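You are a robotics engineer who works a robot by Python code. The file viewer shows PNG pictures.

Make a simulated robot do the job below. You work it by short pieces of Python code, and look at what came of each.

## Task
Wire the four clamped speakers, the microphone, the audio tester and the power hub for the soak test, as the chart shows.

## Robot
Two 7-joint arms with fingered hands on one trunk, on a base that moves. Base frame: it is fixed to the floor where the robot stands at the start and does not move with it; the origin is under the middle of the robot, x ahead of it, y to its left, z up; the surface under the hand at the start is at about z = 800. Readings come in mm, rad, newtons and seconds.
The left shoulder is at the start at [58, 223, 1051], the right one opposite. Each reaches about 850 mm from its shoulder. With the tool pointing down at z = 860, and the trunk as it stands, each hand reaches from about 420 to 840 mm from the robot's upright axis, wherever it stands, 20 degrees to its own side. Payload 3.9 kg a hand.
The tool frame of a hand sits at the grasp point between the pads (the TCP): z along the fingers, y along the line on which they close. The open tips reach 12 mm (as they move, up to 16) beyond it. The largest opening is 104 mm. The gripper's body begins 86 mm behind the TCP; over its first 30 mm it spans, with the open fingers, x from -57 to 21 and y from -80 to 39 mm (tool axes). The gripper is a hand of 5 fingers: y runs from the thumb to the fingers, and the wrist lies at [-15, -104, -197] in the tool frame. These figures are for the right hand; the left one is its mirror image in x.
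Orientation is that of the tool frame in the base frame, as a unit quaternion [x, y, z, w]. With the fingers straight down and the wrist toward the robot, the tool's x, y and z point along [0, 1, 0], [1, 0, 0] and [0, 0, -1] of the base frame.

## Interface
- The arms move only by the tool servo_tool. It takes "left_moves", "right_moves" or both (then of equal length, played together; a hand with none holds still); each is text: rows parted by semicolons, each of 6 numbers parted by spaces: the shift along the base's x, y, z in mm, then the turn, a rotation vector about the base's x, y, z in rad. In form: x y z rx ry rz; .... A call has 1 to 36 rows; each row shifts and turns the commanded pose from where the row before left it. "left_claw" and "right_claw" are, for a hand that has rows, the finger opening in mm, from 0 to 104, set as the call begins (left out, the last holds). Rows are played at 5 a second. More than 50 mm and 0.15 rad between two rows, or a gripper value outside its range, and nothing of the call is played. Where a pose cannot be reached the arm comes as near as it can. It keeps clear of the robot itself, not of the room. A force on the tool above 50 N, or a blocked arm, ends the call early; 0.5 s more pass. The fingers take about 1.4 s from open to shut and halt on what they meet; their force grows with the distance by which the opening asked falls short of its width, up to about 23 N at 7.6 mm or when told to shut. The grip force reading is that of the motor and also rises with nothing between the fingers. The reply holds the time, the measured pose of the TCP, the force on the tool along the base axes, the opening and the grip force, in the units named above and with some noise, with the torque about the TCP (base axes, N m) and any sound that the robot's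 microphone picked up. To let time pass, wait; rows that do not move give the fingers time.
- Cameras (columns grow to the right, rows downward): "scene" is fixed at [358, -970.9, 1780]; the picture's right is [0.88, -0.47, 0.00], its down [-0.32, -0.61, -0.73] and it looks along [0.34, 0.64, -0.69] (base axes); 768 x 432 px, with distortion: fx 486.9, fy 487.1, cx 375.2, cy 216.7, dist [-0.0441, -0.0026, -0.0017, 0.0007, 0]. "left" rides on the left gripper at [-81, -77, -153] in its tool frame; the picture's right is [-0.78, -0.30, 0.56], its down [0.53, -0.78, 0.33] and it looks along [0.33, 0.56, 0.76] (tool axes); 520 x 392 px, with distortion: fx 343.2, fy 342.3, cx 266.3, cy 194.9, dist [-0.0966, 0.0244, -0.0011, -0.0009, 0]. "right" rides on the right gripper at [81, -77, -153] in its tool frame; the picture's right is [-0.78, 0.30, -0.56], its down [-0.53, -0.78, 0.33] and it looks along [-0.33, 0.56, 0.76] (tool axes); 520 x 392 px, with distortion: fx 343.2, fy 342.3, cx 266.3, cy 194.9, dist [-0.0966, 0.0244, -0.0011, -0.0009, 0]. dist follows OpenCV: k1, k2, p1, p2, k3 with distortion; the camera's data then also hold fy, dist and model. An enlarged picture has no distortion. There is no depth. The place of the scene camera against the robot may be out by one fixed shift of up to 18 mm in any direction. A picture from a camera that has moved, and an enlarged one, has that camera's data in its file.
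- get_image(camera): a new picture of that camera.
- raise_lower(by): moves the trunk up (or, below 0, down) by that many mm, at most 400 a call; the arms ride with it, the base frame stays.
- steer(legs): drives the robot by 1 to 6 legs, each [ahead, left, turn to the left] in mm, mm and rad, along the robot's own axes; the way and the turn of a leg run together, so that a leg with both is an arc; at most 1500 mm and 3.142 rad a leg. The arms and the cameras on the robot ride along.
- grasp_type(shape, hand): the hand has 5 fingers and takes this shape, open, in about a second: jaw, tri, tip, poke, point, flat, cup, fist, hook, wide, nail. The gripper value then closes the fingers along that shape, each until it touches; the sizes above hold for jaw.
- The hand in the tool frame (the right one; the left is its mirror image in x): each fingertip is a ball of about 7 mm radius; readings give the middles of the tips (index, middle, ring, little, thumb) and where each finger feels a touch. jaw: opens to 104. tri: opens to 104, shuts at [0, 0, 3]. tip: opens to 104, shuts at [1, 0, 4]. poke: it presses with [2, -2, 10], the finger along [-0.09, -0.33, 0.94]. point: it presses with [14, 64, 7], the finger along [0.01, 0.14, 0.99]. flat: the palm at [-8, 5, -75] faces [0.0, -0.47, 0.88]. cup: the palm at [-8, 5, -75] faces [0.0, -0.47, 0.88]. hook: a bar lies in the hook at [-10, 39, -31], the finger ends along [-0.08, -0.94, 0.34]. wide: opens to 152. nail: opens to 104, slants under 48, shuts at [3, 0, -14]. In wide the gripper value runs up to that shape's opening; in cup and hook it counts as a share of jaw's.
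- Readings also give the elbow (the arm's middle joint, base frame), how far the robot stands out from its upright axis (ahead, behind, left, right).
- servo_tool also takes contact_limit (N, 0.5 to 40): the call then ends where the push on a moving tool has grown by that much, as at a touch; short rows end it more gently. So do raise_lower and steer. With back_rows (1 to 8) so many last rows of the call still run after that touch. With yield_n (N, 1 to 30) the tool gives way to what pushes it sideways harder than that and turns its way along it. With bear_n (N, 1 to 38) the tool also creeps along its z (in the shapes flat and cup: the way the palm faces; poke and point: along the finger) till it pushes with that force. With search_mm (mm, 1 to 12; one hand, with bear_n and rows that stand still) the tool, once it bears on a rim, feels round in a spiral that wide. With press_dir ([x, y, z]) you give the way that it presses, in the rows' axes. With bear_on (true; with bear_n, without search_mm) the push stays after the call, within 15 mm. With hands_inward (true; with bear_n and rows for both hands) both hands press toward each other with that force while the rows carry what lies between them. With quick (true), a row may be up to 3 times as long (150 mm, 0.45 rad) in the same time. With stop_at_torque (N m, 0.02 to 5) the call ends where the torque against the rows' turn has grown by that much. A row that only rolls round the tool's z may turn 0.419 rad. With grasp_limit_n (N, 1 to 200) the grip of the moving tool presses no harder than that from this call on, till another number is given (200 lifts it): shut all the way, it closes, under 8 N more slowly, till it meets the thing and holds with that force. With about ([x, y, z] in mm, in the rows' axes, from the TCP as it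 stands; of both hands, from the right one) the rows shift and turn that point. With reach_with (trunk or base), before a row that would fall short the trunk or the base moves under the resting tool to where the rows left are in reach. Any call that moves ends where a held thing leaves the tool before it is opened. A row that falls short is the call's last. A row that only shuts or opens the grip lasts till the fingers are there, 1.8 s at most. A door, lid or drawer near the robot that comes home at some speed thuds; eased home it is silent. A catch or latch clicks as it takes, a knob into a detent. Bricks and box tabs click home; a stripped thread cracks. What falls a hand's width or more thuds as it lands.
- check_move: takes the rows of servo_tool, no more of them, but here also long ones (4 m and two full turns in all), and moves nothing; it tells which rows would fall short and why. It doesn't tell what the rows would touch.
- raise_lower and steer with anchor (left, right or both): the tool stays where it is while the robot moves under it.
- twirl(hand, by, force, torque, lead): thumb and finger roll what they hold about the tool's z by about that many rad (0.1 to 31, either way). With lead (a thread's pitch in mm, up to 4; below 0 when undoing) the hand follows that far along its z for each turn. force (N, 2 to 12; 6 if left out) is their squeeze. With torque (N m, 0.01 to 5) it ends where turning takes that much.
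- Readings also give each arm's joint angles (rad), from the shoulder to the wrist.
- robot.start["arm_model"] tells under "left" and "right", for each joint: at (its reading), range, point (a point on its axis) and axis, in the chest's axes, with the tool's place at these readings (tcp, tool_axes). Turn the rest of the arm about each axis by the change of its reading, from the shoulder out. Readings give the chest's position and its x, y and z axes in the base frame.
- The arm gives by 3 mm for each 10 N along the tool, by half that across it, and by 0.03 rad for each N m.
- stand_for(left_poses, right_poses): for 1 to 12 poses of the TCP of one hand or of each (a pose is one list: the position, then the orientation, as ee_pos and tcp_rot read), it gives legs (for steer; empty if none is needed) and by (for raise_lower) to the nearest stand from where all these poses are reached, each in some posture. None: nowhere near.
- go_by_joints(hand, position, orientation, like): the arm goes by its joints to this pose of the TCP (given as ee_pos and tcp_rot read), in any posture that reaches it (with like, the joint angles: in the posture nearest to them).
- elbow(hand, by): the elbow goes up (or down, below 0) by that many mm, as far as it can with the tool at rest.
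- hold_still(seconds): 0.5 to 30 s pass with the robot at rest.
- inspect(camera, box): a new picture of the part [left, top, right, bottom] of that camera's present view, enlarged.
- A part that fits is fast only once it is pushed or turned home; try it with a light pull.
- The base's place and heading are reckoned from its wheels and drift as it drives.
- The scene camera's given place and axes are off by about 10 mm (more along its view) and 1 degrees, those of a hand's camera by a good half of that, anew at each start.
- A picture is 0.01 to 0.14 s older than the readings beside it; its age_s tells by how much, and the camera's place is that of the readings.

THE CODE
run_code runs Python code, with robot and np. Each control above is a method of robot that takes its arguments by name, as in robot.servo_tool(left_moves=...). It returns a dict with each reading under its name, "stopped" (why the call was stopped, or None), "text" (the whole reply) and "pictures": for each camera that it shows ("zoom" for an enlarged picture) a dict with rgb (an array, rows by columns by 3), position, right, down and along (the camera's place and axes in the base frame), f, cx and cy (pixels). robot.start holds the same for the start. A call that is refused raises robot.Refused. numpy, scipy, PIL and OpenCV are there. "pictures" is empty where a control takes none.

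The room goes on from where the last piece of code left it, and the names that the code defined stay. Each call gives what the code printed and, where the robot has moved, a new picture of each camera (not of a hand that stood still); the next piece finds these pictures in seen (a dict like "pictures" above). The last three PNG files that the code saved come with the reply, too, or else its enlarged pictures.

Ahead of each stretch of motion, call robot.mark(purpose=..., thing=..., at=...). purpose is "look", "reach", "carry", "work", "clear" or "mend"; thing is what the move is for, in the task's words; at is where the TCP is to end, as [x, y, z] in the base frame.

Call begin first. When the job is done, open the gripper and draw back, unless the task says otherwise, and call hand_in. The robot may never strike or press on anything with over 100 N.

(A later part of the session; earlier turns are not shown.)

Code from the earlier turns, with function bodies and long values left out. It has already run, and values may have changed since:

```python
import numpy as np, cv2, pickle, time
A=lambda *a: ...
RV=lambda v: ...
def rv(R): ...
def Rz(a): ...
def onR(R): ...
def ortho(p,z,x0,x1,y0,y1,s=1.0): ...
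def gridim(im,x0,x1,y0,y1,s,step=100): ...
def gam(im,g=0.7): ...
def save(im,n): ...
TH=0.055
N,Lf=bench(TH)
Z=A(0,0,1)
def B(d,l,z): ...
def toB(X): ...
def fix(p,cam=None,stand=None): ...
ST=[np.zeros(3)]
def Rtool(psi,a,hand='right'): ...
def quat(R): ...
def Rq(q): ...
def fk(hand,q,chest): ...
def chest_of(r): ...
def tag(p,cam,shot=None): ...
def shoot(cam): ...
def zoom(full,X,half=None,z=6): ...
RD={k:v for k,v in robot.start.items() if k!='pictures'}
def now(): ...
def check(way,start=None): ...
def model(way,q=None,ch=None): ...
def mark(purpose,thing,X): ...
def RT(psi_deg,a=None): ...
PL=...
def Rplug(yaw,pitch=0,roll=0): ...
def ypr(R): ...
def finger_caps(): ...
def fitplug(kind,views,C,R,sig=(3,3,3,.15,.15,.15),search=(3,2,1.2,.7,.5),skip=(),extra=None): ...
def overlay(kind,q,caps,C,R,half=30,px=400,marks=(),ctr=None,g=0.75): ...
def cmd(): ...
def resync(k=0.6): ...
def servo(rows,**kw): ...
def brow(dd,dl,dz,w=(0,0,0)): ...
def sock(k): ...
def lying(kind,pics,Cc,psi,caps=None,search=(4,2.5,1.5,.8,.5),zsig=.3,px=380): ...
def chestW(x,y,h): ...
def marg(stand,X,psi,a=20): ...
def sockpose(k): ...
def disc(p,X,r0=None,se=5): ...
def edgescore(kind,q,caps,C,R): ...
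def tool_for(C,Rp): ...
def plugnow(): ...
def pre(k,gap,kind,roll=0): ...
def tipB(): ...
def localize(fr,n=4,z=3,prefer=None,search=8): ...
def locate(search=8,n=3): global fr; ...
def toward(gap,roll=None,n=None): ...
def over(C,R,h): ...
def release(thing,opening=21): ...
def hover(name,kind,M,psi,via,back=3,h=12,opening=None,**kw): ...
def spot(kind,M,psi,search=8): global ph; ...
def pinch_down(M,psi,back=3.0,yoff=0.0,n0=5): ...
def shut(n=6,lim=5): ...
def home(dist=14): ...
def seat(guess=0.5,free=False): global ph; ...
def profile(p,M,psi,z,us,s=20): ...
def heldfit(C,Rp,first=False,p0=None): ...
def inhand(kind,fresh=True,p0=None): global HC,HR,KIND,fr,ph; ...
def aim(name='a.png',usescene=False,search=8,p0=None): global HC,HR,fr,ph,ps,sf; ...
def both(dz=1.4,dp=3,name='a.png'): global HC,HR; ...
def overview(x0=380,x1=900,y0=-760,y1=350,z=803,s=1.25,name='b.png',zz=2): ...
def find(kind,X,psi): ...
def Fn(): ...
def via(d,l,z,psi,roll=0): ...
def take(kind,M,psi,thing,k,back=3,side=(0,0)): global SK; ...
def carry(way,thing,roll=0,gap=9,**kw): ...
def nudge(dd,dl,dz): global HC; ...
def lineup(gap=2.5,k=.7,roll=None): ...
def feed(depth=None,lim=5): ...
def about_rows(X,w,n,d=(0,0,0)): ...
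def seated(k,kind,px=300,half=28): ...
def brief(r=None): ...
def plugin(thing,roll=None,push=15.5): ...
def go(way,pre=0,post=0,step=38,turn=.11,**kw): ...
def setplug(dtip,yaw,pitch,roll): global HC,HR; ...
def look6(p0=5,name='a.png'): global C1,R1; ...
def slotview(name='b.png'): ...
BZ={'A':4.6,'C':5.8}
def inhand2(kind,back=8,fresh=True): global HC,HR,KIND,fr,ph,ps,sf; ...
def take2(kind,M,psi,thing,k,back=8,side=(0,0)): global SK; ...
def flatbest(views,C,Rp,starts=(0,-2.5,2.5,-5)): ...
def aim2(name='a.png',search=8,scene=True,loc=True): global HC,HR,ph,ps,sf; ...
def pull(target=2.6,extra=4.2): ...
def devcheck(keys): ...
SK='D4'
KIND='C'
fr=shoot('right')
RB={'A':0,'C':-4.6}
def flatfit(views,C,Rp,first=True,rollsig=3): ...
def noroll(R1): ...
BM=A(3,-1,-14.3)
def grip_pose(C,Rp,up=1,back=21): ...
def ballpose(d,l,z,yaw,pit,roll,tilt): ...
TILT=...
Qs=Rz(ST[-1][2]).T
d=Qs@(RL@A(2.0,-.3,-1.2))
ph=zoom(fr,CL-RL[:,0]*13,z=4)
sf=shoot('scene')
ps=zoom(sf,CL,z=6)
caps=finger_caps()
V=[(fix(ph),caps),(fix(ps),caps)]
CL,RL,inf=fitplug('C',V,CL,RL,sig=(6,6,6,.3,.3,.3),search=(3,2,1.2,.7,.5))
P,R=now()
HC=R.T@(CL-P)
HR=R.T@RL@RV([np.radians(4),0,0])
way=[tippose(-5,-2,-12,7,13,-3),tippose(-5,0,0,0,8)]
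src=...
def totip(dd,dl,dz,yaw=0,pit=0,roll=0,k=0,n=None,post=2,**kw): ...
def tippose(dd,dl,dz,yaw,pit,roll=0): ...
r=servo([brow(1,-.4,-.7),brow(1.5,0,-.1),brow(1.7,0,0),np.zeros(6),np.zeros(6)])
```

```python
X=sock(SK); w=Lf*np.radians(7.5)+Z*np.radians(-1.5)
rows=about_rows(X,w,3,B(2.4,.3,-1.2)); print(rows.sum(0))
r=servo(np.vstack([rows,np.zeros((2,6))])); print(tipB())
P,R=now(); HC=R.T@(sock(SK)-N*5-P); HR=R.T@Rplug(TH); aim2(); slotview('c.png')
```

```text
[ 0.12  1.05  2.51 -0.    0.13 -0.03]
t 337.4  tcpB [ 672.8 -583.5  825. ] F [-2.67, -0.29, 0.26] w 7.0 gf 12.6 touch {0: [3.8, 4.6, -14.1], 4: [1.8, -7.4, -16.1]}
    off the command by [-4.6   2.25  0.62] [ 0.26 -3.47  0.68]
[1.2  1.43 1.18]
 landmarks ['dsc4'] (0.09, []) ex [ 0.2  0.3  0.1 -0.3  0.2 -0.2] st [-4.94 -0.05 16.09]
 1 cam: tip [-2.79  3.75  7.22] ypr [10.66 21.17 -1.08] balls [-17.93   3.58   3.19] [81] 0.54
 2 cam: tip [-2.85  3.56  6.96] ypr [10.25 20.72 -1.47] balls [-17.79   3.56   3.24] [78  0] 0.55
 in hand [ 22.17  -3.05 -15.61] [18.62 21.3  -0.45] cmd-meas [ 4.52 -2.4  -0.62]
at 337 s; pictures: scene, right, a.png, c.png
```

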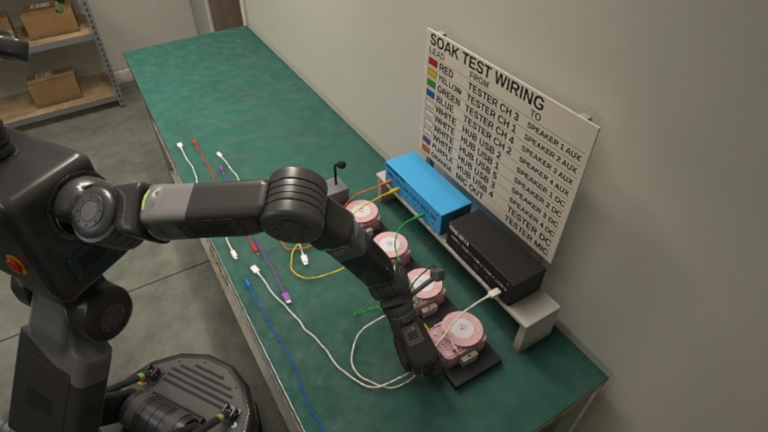

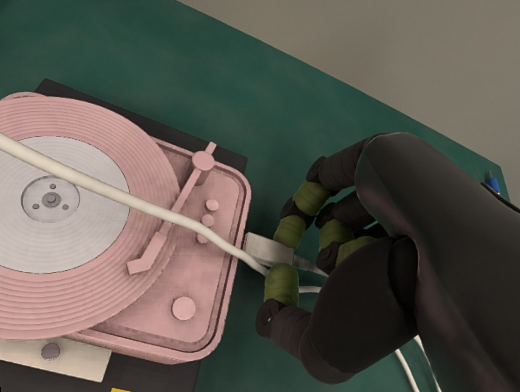

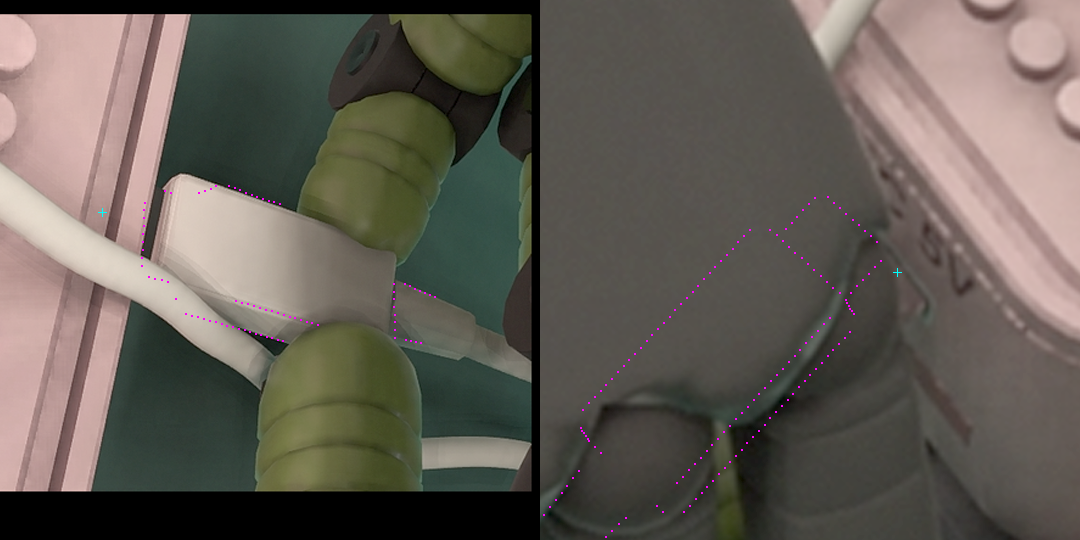

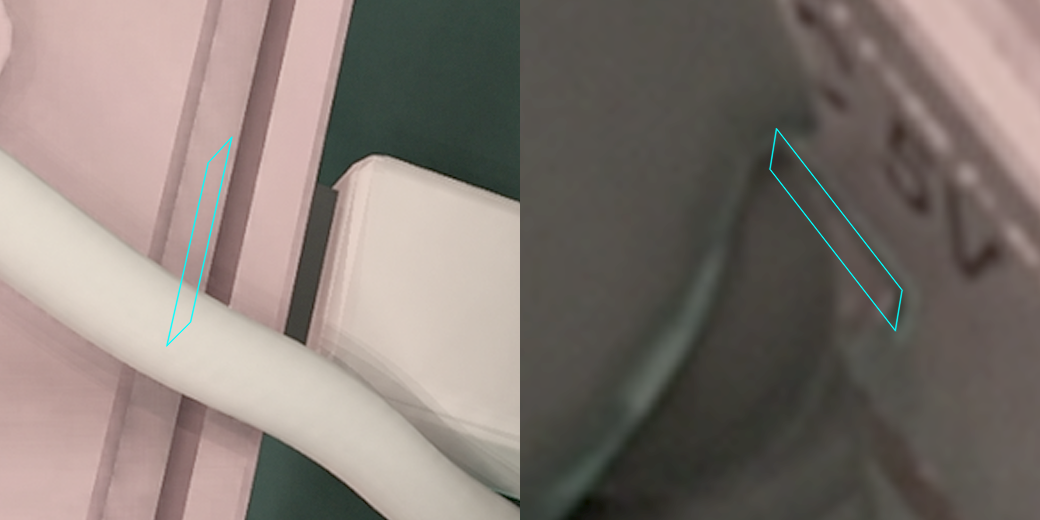

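```python
def balls(): P,R=now(); return toB(P+R@BM)-toB(sock(SK))
print(balls())
r=servo([brow(1.5,0,0),brow(2,0,0),brow(2,0,0),np.zeros(6),np.zeros(6)],right_claw=0,grasp_limit_n=200); print(r['right_force'],balls())
locate(n=2); ph=zoom(fr,sock(SK)-N*18,z=4)
src='''
def balls(): P,R=now(); return toB(P+R@BM)-toB(sock(SK))
def depth(name='a.png',loc=True):
    """fit the plug whose tip is in the socket: its axis runs from the socket's mouth"""
    global ph
    if loc: locate(n=2)
    ph=zoom(fr,sock(SK)-N*18,z=4); q=fix(ph); caps=finger_caps(); out=[]; b=balls(); fl=not PL[KIND]['round']
    pit=-np.arctan2(b[2]-(BZ[KIND] if fl else 5.8),-b[0]); Rp=Rplug(TH,pit,np.radians(RB.get(KIND,0)))
    def ex(C,Rp):
        X=C+Rp[:,0]*((sock(SK)-C)@N)-sock(SK); return [X@Lf/.5,X[2]/.4]
    for g in (0,2,4,6):
        try: C,R1,inf=fitplug(KIND,[(q,caps)],sock(SK)-Rp[:,0]*g,Rp,sig=(3,1.5,1.5,.04,.04,.1),search=(2,1.2,.7,.5),extra=ex,skip=[(0,'tip'),(0,'pin'),(0,'front')])
        except Exception: continue
        out.append((edgescore(KIND,q,caps,C,R1),C,R1))
    out.sort(key=lambda o:-o[0]); _,C,R1=out[0]
    print(' front',(toB(C)-toB(sock(SK))).round(1),'ypr',ypr(Rz(-TH)@R1).round(1),'balls',b.round(1),[(round(o[0],1),round(float((o[1]-sock(SK))@N),1)) for o in out])
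    save(overlay(KIND,q,caps,C,R1,27,480,[sock(SK)],ctr=sock(SK)-N*16,g=.7),name); return (sock(SK)-C)@N
'''
open('lib11.py','a').write(src); exec(src); depth(loc=False)
```

```text
[-27.72   3.15  -0.23]
t 338.6  tcpB [ 676.3 -585.2  825.7] F [-7.56, -0.96, 0.47] w 6.2 gf 23.0 touch {0: [3.6, 5.7, -14.5], 4: [0.6, -6.5, -15.8]}
    off the command by [-6.5   0.46  1.32] [ 0.38 -1.49  0.65]
[-7.6, -1.4, 0.1] [-24.15   1.43   0.47]
 landmarks ['dsc4'] (0.01, []) ex [-0.  -0.  -0.   0.  -0.1  0. ] st [-4.94 -0.05 16.09]
 front [-4.5  0.2 -0.1] ypr [ 1.5  1.  -2.9] balls [-24.1   1.4   0.5] [(3.6, -4.5), (3.6, -4.5), (3.3, -1.1), (3.3, -2.4)]
at 339 s; pictures: scene, right, a.png
```

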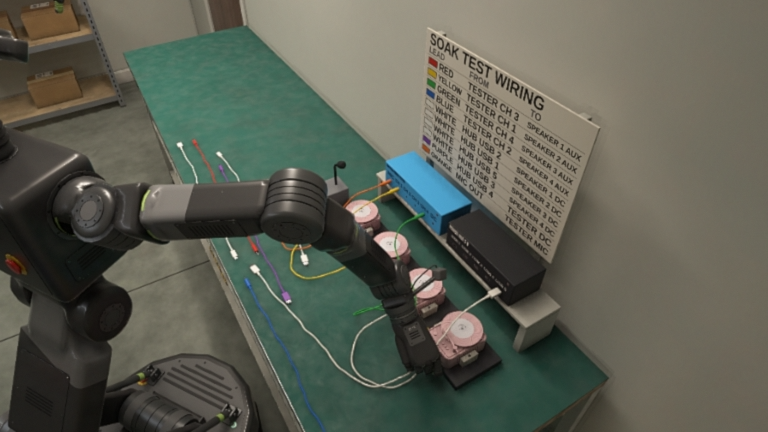

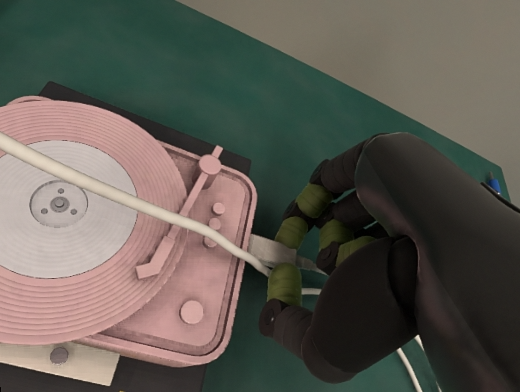

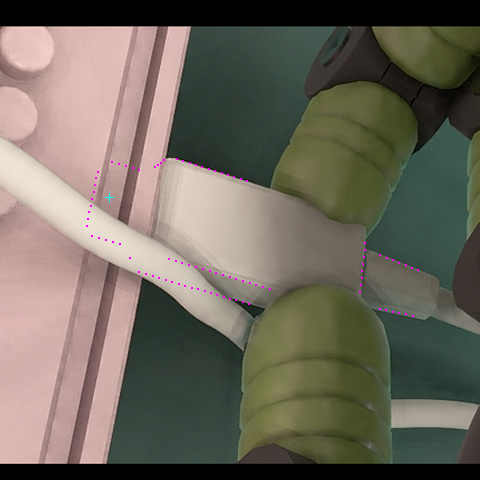

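```python
r=servo([brow(2.3,.2,0),brow(2.3,.2,0),brow(2.2,.2,0),np.zeros(6),np.zeros(6)]); print(r['right_force']); g=depth()
```

```text
t 339.6  tcpB [ 681.8 -586.6  825. ] F [-10.22, -1.39, 0.04] w 6.1 gf 23.4 touch {0: [3.1, 6.1, -13.9], 4: [0.0, -6.0, -16.4]}
    heard: snap
    off the command by [-7.77 -1.57  0.62] [ 0.56 -1.52 -1.34]
[-9.7, -1.7, 1.0]
 landmarks ['dsc4', 'sp4'] (0.47, []) ex [ 1.  -0.8  0.6  0.8  1.3  0.4] st [-4.98  0.01 16.06]
 front [-0.9  0.2 -0.2] ypr [ 4.6  5.7 -3.1] balls [-18.7  -0.   -0.2] [(2.8, -0.9), (2.7, -0.5), (2.3, -2.2), (2.3, -4.4)]
at 340 s; pictures: scene, right, a.png
```

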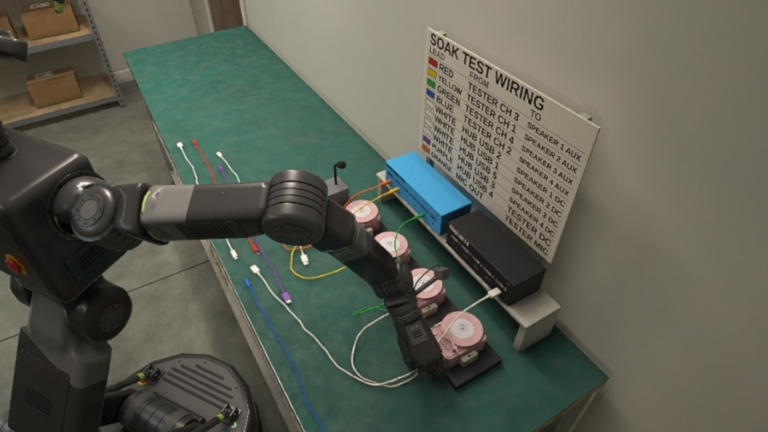

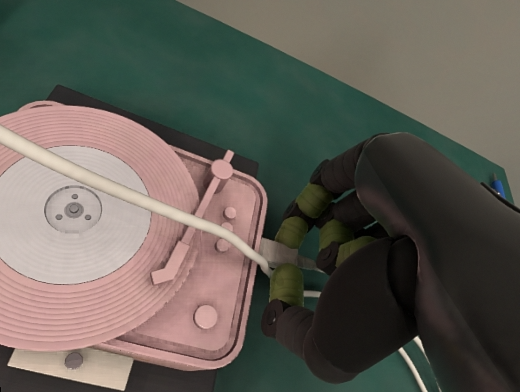

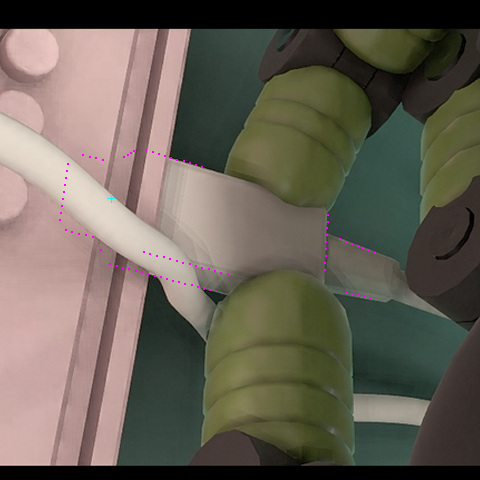

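```python
pull(extra=1.5); g=depth('c.png')
overview(380,900,-330,650,s=1.25,name='b.png',zz=2)
sf=shoot('scene'); save(gam(zoom(sf,A(590,-20,810),z=4.5)['rgb'],.8),'a.png')
```

```text
t 340.9  tcpB [ 678.7 -585.4  825.7] F [1.12, -0.71, -0.23] w 6.0 gf 22.7 touch {0: [2.5, 5.3, -14.7], 4: [1.8, -6.0, -16.0]}
t 341.8  tcpB [ 678.2 -585.1  825.8] F [3.97, -0.3, -0.23] w 6.2 gf 23.1 touch {0: [2.6, 5.0, -13.5], 4: [1.8, -5.7, -15.7]}
   pull 4.0 N
 landmarks ['dsc4', 'sp4'] (0.46, []) ex [ 0.2 -0.3  0.1  0.3  0.3  0.2] st [-4.99  0.02 16.05]
 front [-3.8  0.2 -0.5] ypr [ 1.4  5.  -3.3] balls [-22.3   1.5   0.6] [(3.2, -3.8), (3.2, -3.9), (3.1, -1.2), (3.1, -0.6)]
at 342 s; pictures: scene, c.png, b.png, a.png
```

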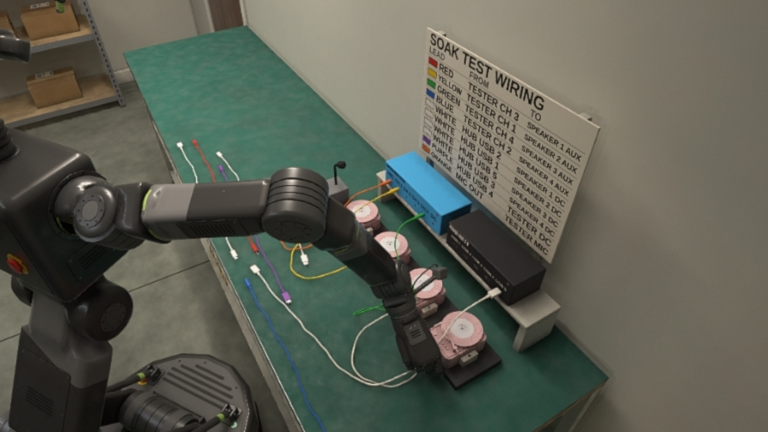

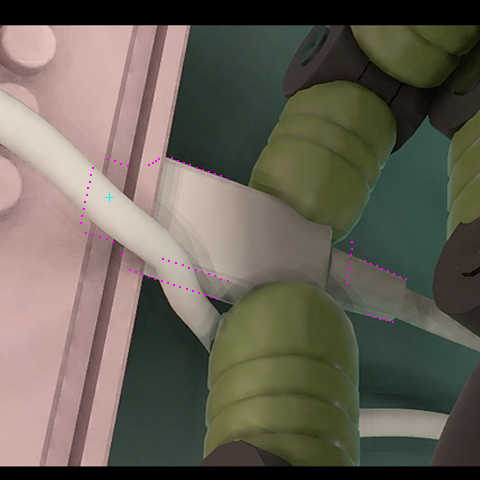

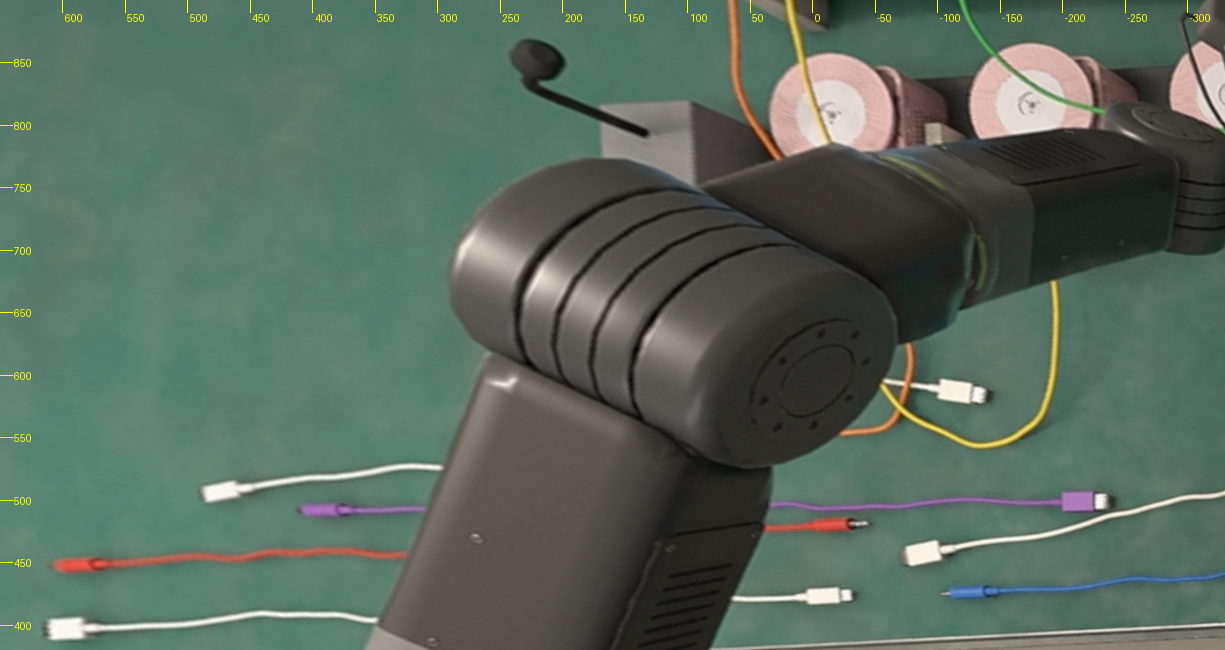

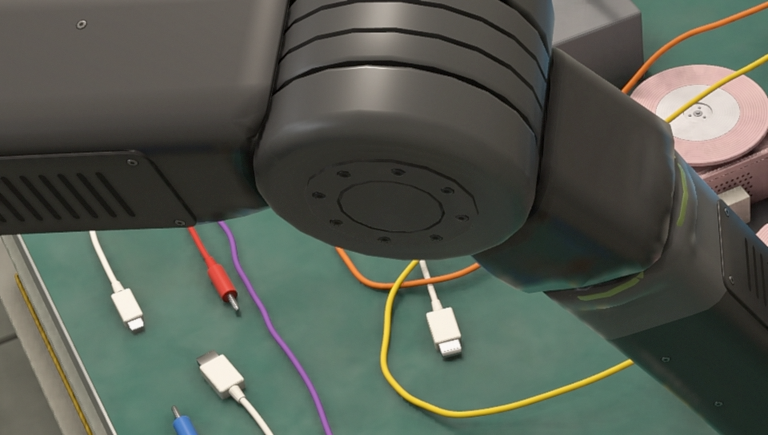

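```python
print(RD['right_joint angles'])
T0=TILT; TILT=np.radians(20); Mb=A(460,-725,805); Rb=RT(-88)
HC0,HR0=HC,HR; HR=Rtool(0,TILT).T@Rplug(0,np.radians(4)); HC=A(3,-1,-7.5)+HR[:,0]*16
way=[(B(660,-600,862),RT(-5,12)),(B(560,-680,880),RT(-45,18)),(over(Mb,Rb,50),Rb),(over(Mb,Rb,0),Rb)]
KIND='jack'
way2=[via(440,-760,840,-70),via(560,-700,860,-15),via(672,-650,866,3),via(675,-560,860,3),pre('A4',6,'jack'),pre('A4',-22,'jack')]
model(way+way2); print(check(way+way2,cmd())[:400])
HC,HR=HC0,HR0; TILT=T0; KIND='C'
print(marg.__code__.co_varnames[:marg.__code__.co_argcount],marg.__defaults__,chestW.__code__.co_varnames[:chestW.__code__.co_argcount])
```

```text
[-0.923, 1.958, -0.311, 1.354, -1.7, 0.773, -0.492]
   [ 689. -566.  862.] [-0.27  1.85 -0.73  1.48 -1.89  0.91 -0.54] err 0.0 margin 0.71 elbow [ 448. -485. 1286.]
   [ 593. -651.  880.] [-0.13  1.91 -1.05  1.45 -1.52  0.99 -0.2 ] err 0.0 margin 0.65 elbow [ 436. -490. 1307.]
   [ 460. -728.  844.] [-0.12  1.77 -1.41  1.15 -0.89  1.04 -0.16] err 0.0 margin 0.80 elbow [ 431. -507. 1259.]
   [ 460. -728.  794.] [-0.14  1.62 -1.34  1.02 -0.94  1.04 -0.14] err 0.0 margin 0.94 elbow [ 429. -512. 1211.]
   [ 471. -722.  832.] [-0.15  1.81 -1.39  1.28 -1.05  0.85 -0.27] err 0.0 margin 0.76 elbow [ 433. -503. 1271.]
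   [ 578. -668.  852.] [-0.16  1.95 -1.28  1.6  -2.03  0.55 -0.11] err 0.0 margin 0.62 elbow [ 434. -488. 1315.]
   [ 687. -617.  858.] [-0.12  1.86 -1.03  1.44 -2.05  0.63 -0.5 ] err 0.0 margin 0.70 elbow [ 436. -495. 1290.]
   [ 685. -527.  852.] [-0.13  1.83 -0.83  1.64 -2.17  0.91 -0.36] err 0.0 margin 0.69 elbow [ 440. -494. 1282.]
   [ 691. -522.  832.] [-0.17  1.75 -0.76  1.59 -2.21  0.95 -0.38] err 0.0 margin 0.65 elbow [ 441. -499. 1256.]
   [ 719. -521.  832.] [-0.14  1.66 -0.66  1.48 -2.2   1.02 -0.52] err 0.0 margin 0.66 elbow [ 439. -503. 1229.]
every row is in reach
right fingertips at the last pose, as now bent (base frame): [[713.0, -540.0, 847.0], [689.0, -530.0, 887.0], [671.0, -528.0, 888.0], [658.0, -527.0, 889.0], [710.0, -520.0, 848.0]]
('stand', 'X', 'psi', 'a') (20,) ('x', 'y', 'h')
at 342 s; pictures: scene
```

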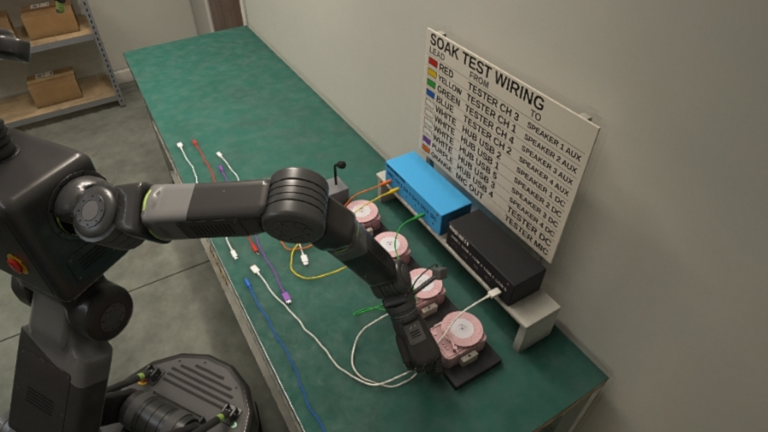

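```python
P0=cmd()[0]; mark('clear','second white lead USB-C plug',P0+B(-6,0,25))
servo([brow(2.5,0,0),np.zeros(6),brow(0,0,7),brow(-4,0,14)],right_claw=19)
TILT=np.radians(20); BZ['C']=4.4
Rb=RT(-88); mark('reach','blue lead right plug',over(Mb,Rb,0))
go([(B(660,-600,866),RT(-5,12)),(B(560,-680,880),RT(-45,18)),(over(Mb,Rb,55),Rb),(over(Mb,Rb,24),Rb)],post=1,right_claw=21)
locate(n=2); im=ortho(fix(zoom(fr,Mb,z=2.2)),805,410,510,-780,-670,5); gridim(gam(im,.7),410,510,-780,-670,5,10).save('a.png')
save(np.hstack([seated('D4','C'),seated('U5','A')]),'b.png')
overview(380,900,-330,650,s=1.25,name='c.png',zz=2)
```

```text
t 343.1  tcpB [ 673.2 -584.7  845.8] F [0.3, -0.2, -0.2] w 19.6 gf 0.1 touch None
    off the command by [-4.72  1.73  0.11] [0.5  0.5  0.62]
t 346.8  tcpB [ 417.4 -749.4  816.8] F [0.0, 0.4, -0.4] w 20.6 gf 0.0 touch None
    off the command by [-5.14  0.19 -0.98] [6.41 3.33 7.86]
 NO landmarks
D4 gap 0.1 [-0.72 -1.53  0.72] [0.1, 2.7, 4.0]
U5 gap 0.4 [-1.04  1.52  0.7 ] [0.4, 0.4, 7.1]
at 347 s; pictures: scene, right, a.png, b.png, c.png
```

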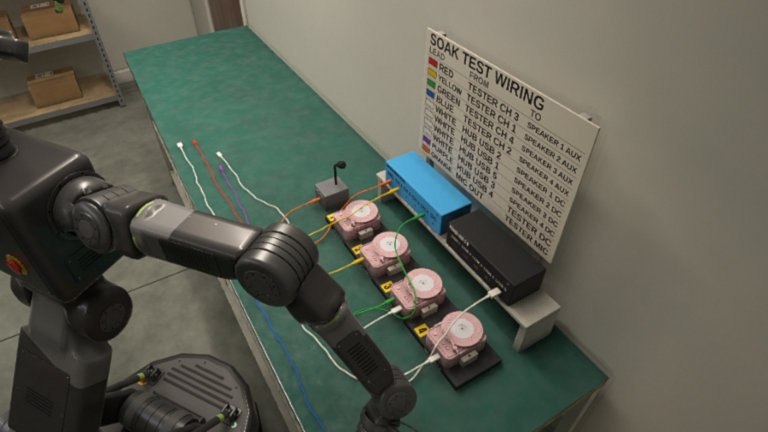

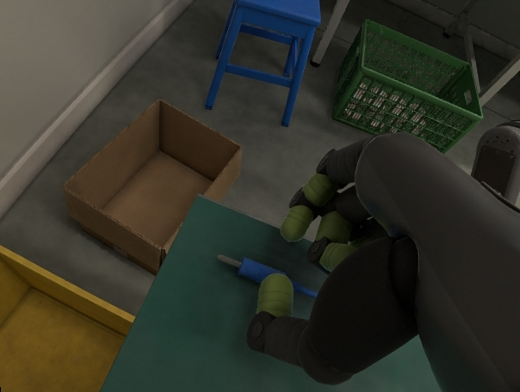

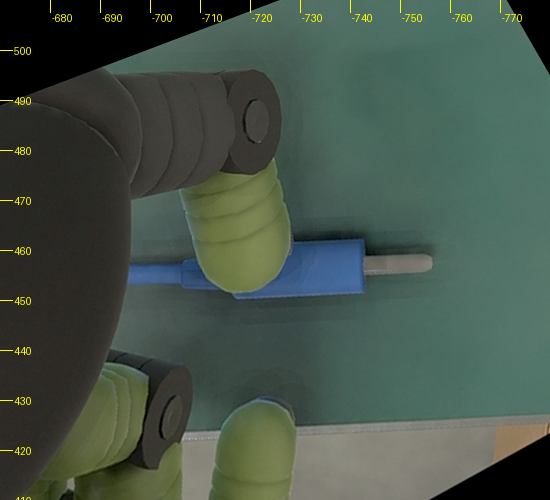

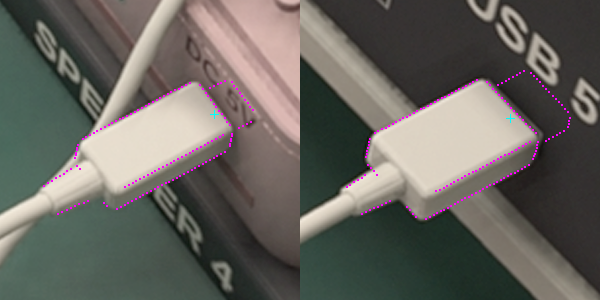

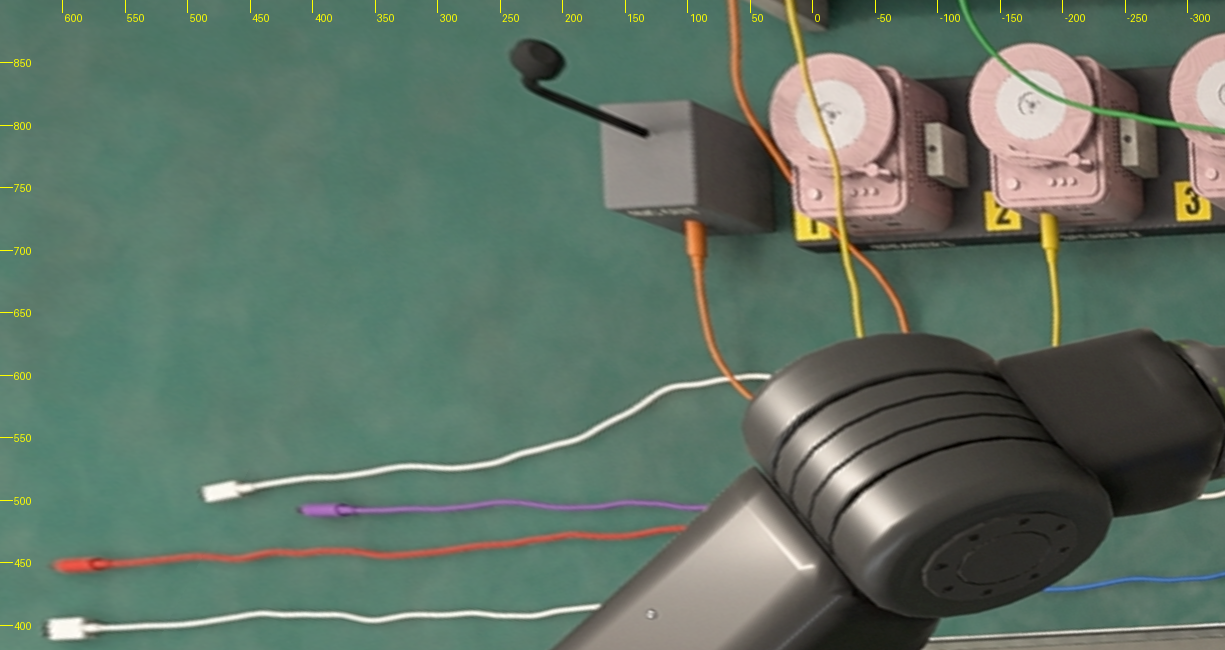

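```python
ph=zoom(fr,A(456.3,-730,805),z=3.3); M,psi,im=lying('jack',[ph],A(456.3,-730,0),-88,search=(3,2,1.2,.8,.5),px=420); save(im,'a.png')
take('jack',M,psi,'blue lead right plug','A4',back=6,side=(10,0))
```

```text
lying jack mid [ 456.25 -729.66  804.85] B [ 419.09 -751.62  804.85] ypr [-87.38  -0.39  -0.  ] {'sd': array([0.13, 0.08, 0.29, 1.15, 0.83, 0.38]), 'n': array([104]), 'med': 0.18}
t 348.7  tcpB [ 418.6 -747.2  792.7] F [-0.89, 0.61, 3.32] w 21.2 gf 0.1 touch {0: [-3.1, 19.0, -7.9], 4: [-2.4, -19.2, -8.4]}
    pinch off target [-1.39  0.03  0.65]
t 350.6  tcpB [ 418.8 -746.8  792.4] F [0.17, 0.07, 2.87] w 4.2 gf 4.6 touch {0: [2.9, 4.0, -10.4], 4: [3.4, -7.1, -14.3]}
    [3.4, 7.7, -14.1] [2.6, -12.1, -15.3]
t 351.9  tcpB [ 429.5 -746.7  822.4] F [0.1, 0.8, -0.4] w 3.6 gf 5.8 touch {0: [2.9, 2.9, -12.0], 4: [3.0, -6.5, -12.7]}
    off the command by [0.81 0.2  2.72] [0. 0. 0.]
in hand [19.9  -1.53 -4.9 ] mid [ 7.51 -0.76 -8.75] ypr vs nominal [ 3.39  2.76 -0.2 ] {'sd': array([0.29, 0.07, 0.64, 0.57, 0.97, 0.45]), 'n': array([96]), 'med': 0.49}
at 352 s; pictures: scene, right, a.png, b.png
```

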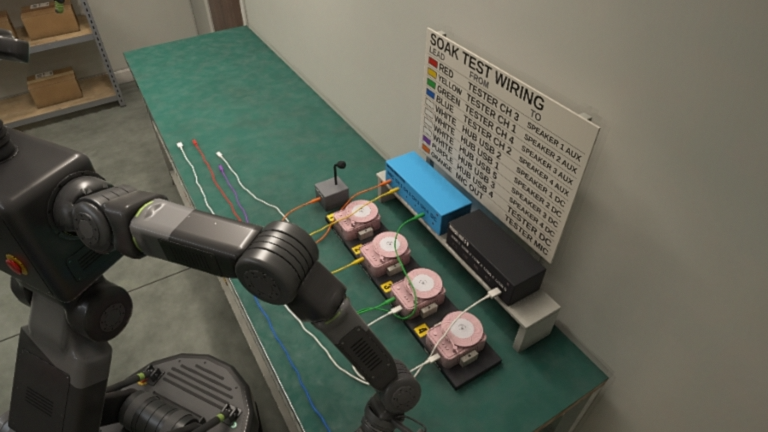

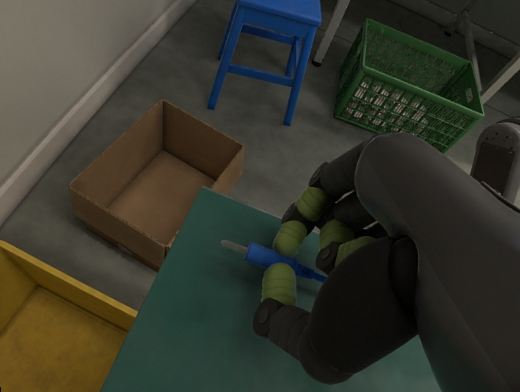

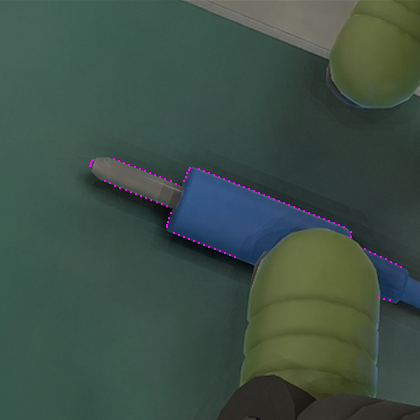

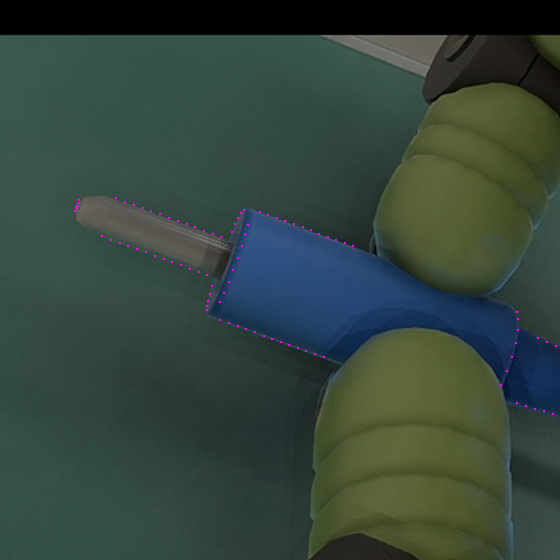

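```python
r=carry([via(520,-735,846,-45),via(605,-655,866,-6),via(648,-580,860,3)],'blue lead right plug',gap=7)
if not r['stopped']: aim(usescene=False)
```

```text
every row is in reach
t 355.8  tcpB [ 661.9 -553.7  831.9] F [-0.11, 0.09, -0.61] w 3.6 gf 5.5 touch {0: [2.9, 2.2, -10.6], 4: [3.2, -7.5, -12.9]}
    off the command by [-0.47  2.09  2.87] [4.35 3.55 5.6 ]
 landmarks ['dsc4', 'k4', 'l4', 'sp4'] (0.43, []) ex [ 0.1 -0.   0.9  0.8  1.  -0.5] st [-5.03 -0.08 16.14]
 hand only: tip [-8.52  1.29  0.6 ] ypr [-0.87 -2.43  0.23] {'sd': array([0.12, 0.3 , 0.67, 0.57, 0.94, 0.44]), 'n': array([93]), 'med': 0.46}
 in hand [18.38 -0.82 -3.73] [ 2.18  0.54 -0.17] cmd-meas [ 0.4  -2.11 -2.87]
at 356 s; pictures: scene, right, a.png
```

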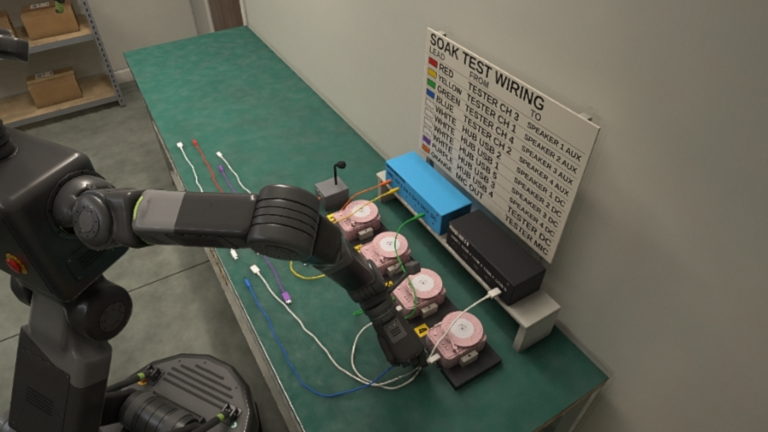

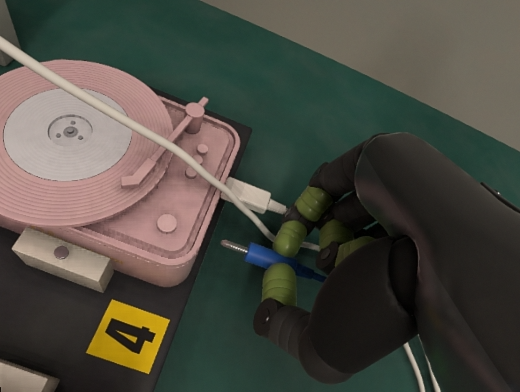

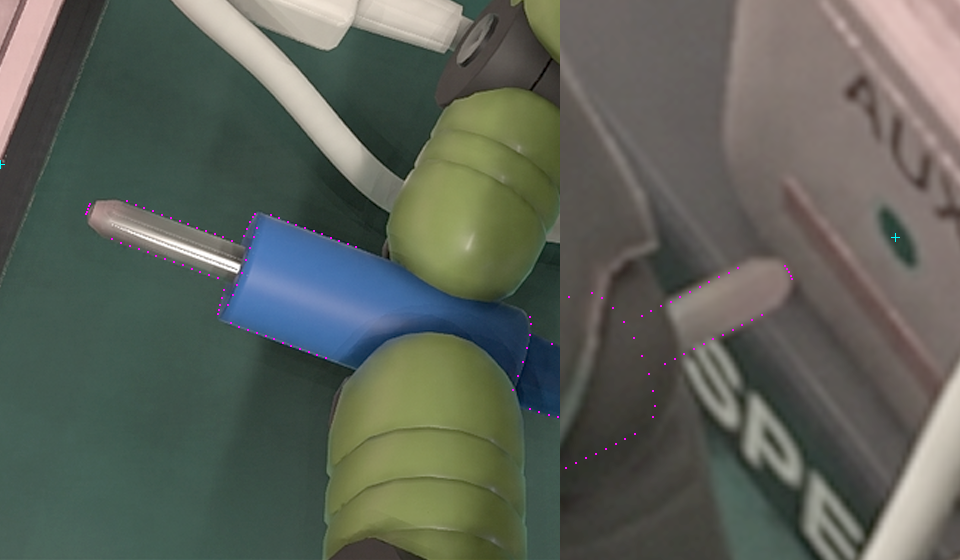

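```python
nudge(0,.1,.3); mark('work','blue lead right plug into speaker 4 AUX',pre(SK,-14,'jack')[0])
totip(-2.5,0,0,0,0,0); aim(usescene=True)
```

```text
tip [-8.52  1.39  0.9 ]
t 356.6  tcpB [ 670.1 -558.2  829.6] F [-0.46, 0.64, 0.5] w 3.6 gf 6.2 touch {0: [3.3, 1.8, -11.1], 4: [2.8, -6.7, -12.8]}
    off the command by [ 1.45 -0.44  2.76] [ 1.19  1.45 -0.37]
   tip [-0.68 -2.75 -0.05] cmd-meas [-1.44  0.49 -2.76]
 landmarks ['dsc4', 'k4', 'l4', 'sp4'] (0.23, []) ex [-0.  -0.1 -0.2  0.3  0.1 -0.9] st [-5.05 -0.12 16.2 ]
 hand only: tip [-0.98 -0.49  0.16] ypr [-0.18  0.31 -0.17] {'sd': array([0.08, 0.29, 0.64, 0.57, 0.93, 0.43]), 'n': array([96]), 'med': 0.23}
 both:      tip [-0.95 -0.38  0.4 ] ypr [-0.31  0.05 -0.17] {'sd': array([0.06, 0.09, 0.2 , 0.57, 0.84, 0.39]), 'n': array([94, 19]), 'med': 0.25}
 in hand [18.26 -3.27 -4.58] [ 2.22  0.46 -0.17] cmd-meas [-1.44  0.49 -2.76]
at 357 s; pictures: scene, right, a.png
```

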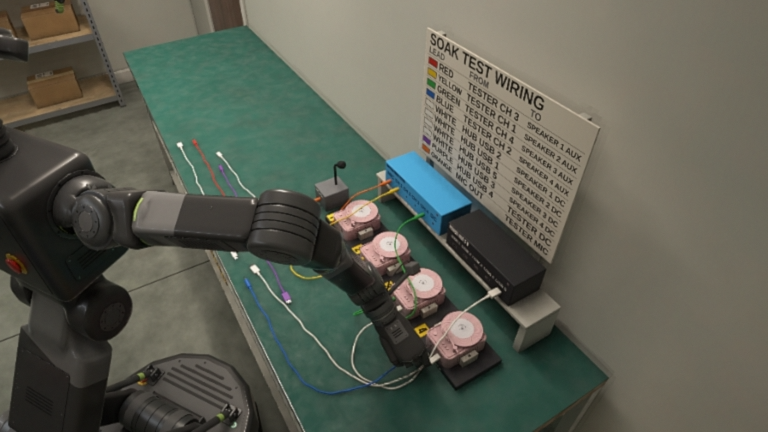

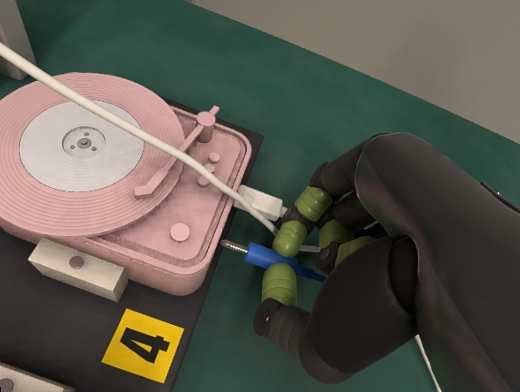

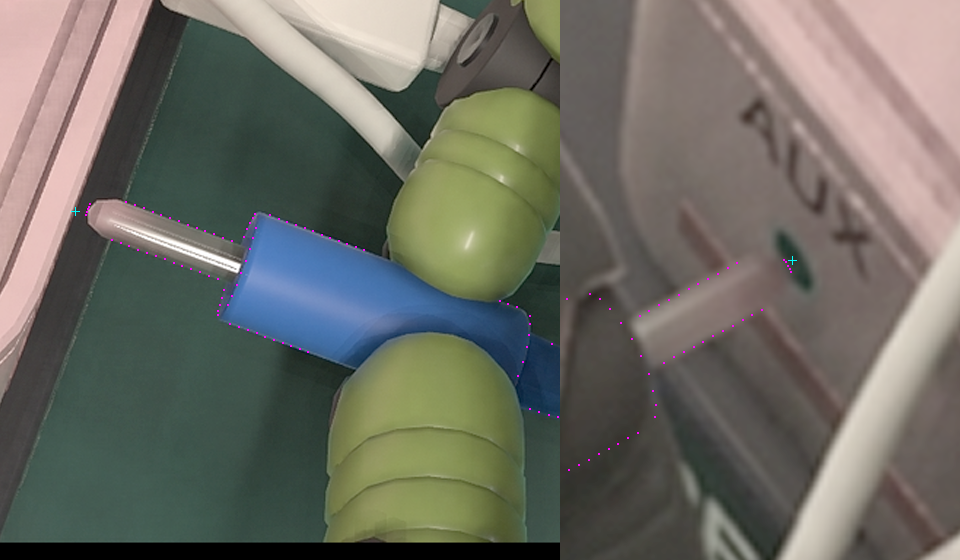

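```python
src='''
_p=robot.start['pictures']['right']; _R=Rq(robot.start['right_tcp_rot']); _CM=_R.T@onR(A([_p['right'],_p['down'],_p['along']]).T); _CT=_R.T@(A(_p['position'])-A(robot.start['right_ee_pos']))
def settle(p):
    """take the tool's pose from a hand picture, which is later than the move's reply"""
    R=onR(A([p['right'],p['down'],p['along']]).T)@_CM.T; P=A(p['position'])-R@_CT; d=P-A(RD['right_ee_pos'])
    RD['right_ee_pos']=P.round(2).tolist(); RD['right_tcp_rot']=quat(R).tolist()
    if np.linalg.norm(d)>1: print('   settled by',toB(d).round(1))
def shoot(cam):
    p=tag(robot.get_image(camera=cam)['pictures'][cam],cam)
    if cam=='right': settle(p)
    return p
'''
open('lib11.py','a').write(src); exec(src); print(_CT)
C,Rp=plugnow(); fr=shoot('right'); P,R=now(); HC=R.T@(C-P); HR=R.T@Rp; print(HC,tipB()); resync()
r=servo([brow(1.5,.3,-.2)]+[brow(2,0,0)]*7,contact_limit=5); fr=shoot('right'); print(tipB(),balls())
assert tipB()[0]>6
r=servo([brow(3,.3,.3),brow(3.5,.6,.3),brow(3.5,.6,0),brow(3,.3,0),np.zeros(6),np.zeros(6)],right_claw=0,grasp_limit_n=200); g=depth()
```

```text
[  82.12  -76.22 -152.98]
   settled by [-1.5  1.2 -1.3]
[20.19 -2.18 -5.26] [-0.95 -0.38  0.4 ]
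t 358.5 STOP stopped in row 7 (right hand): the force tcpB [ 677.8 -557.2  828.8] F [-0.1, -0.6, 0.2] w 2.4 gf 12.9 touch {0: [4.8, 3.0, -10.0], 4: [5.2, -6.7, -11.6]}
   settled by [-1.4 -0.  -1.4]
[ 6.8  -0.63 -0.46] [-26.47  -0.82   2.26]
t 359.8  tcpB [ 683.6 -558.3  828.6] F [-11.19, 0.58, 2.76] w 2.4 gf 23.1 touch {0: [2.5, 2.2, -10.9], 4: [4.2, -6.9, -11.2]}
    off the command by [-7.03 -3.14 -0.8 ] [-2.91  2.32 -6.58]
   settled by [-0.7  1.4 -1.3]
 landmarks ['dsc4', 'l4', 'sp4'] (0.14, []) ex [ 0.4 -0.1  0.1 -0.1  0.6  0.6] st [-5.05 -0.1  16.17]
 front [ 0.1 -1.3  0.4] ypr [-6.4 11.6  1.2] balls [-19.9  -0.5   2.1] [(2.4, 0.1), (2.3, -4.7), (2.3, -4.7), (2.1, 2.2)]
at 360 s; pictures: scene, right, a.png
```

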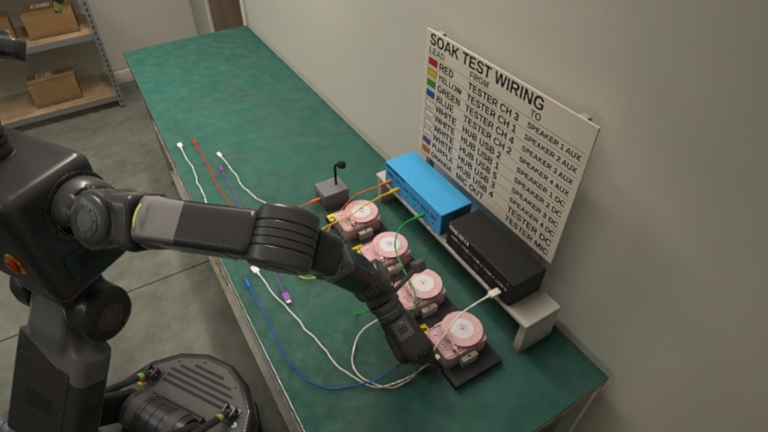

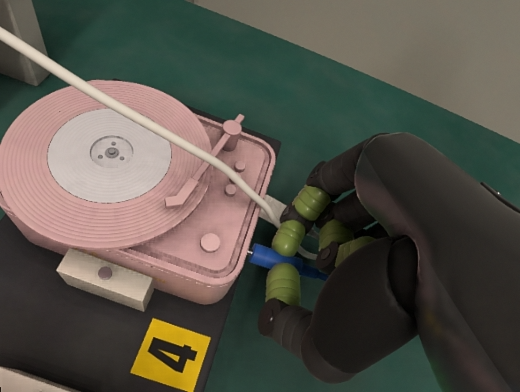

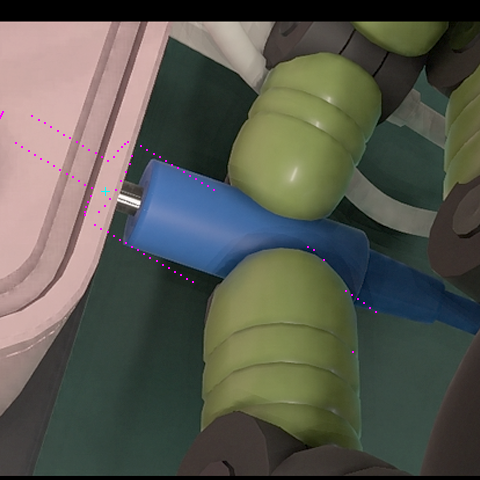

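```python
r=servo([brow(1,.3,1.2),brow(2.2,.4,.5),brow(2,.3,0),np.zeros(6),np.zeros(6)])
_p=r['pictures']['right']; _R=Rq(r['right_tcp_rot']); _CM=_R.T@onR(A([_p['right'],_p['down'],_p['along']]).T); _CT=_R.T@(A(_p['position'])-A(r['right_ee_pos'])); print(_CT,_CM.T.round(4))
g=depth()
```

```text
t 360.9  tcpB [ 687.9 -556.6  829.1] F [-13.26, -0.88, 1.11] w 1.6 gf 22.8 touch {0: [4.2, 3.0, -10.5], 4: [2.6, -6.6, -11.6]}
    heard: snap
    off the command by [-7.99 -2.42 -2.  ] [-4.87  4.3  -6.93]
Traceback (most recent call last):
  File "code179", line 2, in <module>
    _p=r['pictures']['right']; _R=Rq(r['right_tcp_rot']); _CM=_R.T@onR(A([_p['right'],_p['down'],_p['along']]).T); _CT=_R.T@(A(_p['position'])-A(r['right_ee_pos'])); print(_CT,_CM.T.round(4))
       ~~~~~~~~~~~~~^^^^^^^^^
KeyError: 'right'
at 361 s; pictures: scene, right
```

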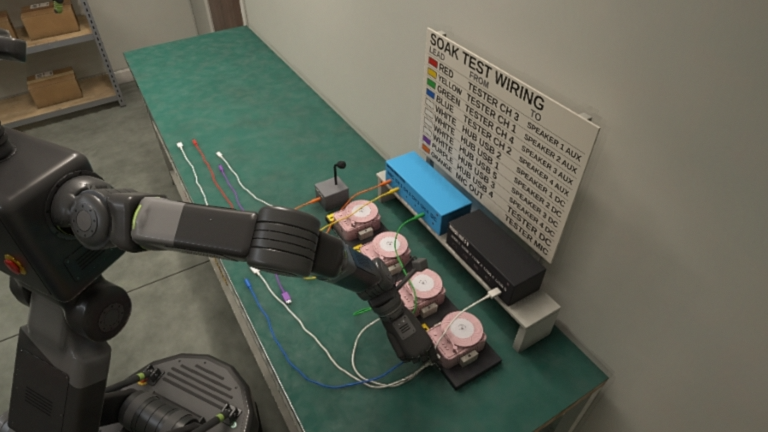

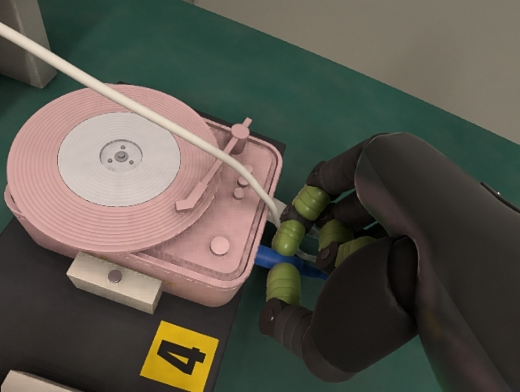

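```python
Ps=[];Ws=[]
for i in range(8):
    p=robot.get_image(camera='right')['pictures']['right']; Ps.append(p['position']); Ws.append(rv(onR(A([p['right'],p['down'],p['along']]).T)))
print(A(Ps).round(2),A(Ps).std(0),A(Ws).std(0)*1e3)
g=robot.get_image(camera='right'); print(g.keys(), g['text'][:600])
print(RD['right_ee_pos'],RD['right_tcp_rot']); P,R=A(RD['right_ee_pos']),Rq(RD['right_tcp_rot']); print(R.T@(A(Ps).mean(0)-P))
p0,R0_,_,_=fk('right',RD['right_joint angles'],chest_of(RD)); print(p0,R.T@(A(Ps).mean(0)-p0))
```

```text
[[ 739.1 -456.5  999.8]
 [ 739.1 -456.5  999.8]
 [ 739.1 -456.5  999.8]
 [ 739.1 -456.5  999.8]
 [ 739.1 -456.5  999.8]
 [ 739.1 -456.5  999.8]
 [ 739.1 -456.5  999.8]
 [ 739.1 -456.5  999.8]] [0. 0. 0.] [0. 0. 0.]
dict_keys(['stopped', 'text', 'taken', 'pictures']) taken
[711.5, -532.8, 829.1] [0.986, -0.008, 0.168, 0.004]
[  81.47  -75.87 -152.73]
[ 710.06 -533.55  829.64] [  82.64  -76.65 -151.76]
at 361 s; pictures: none, as the robot has not moved
```

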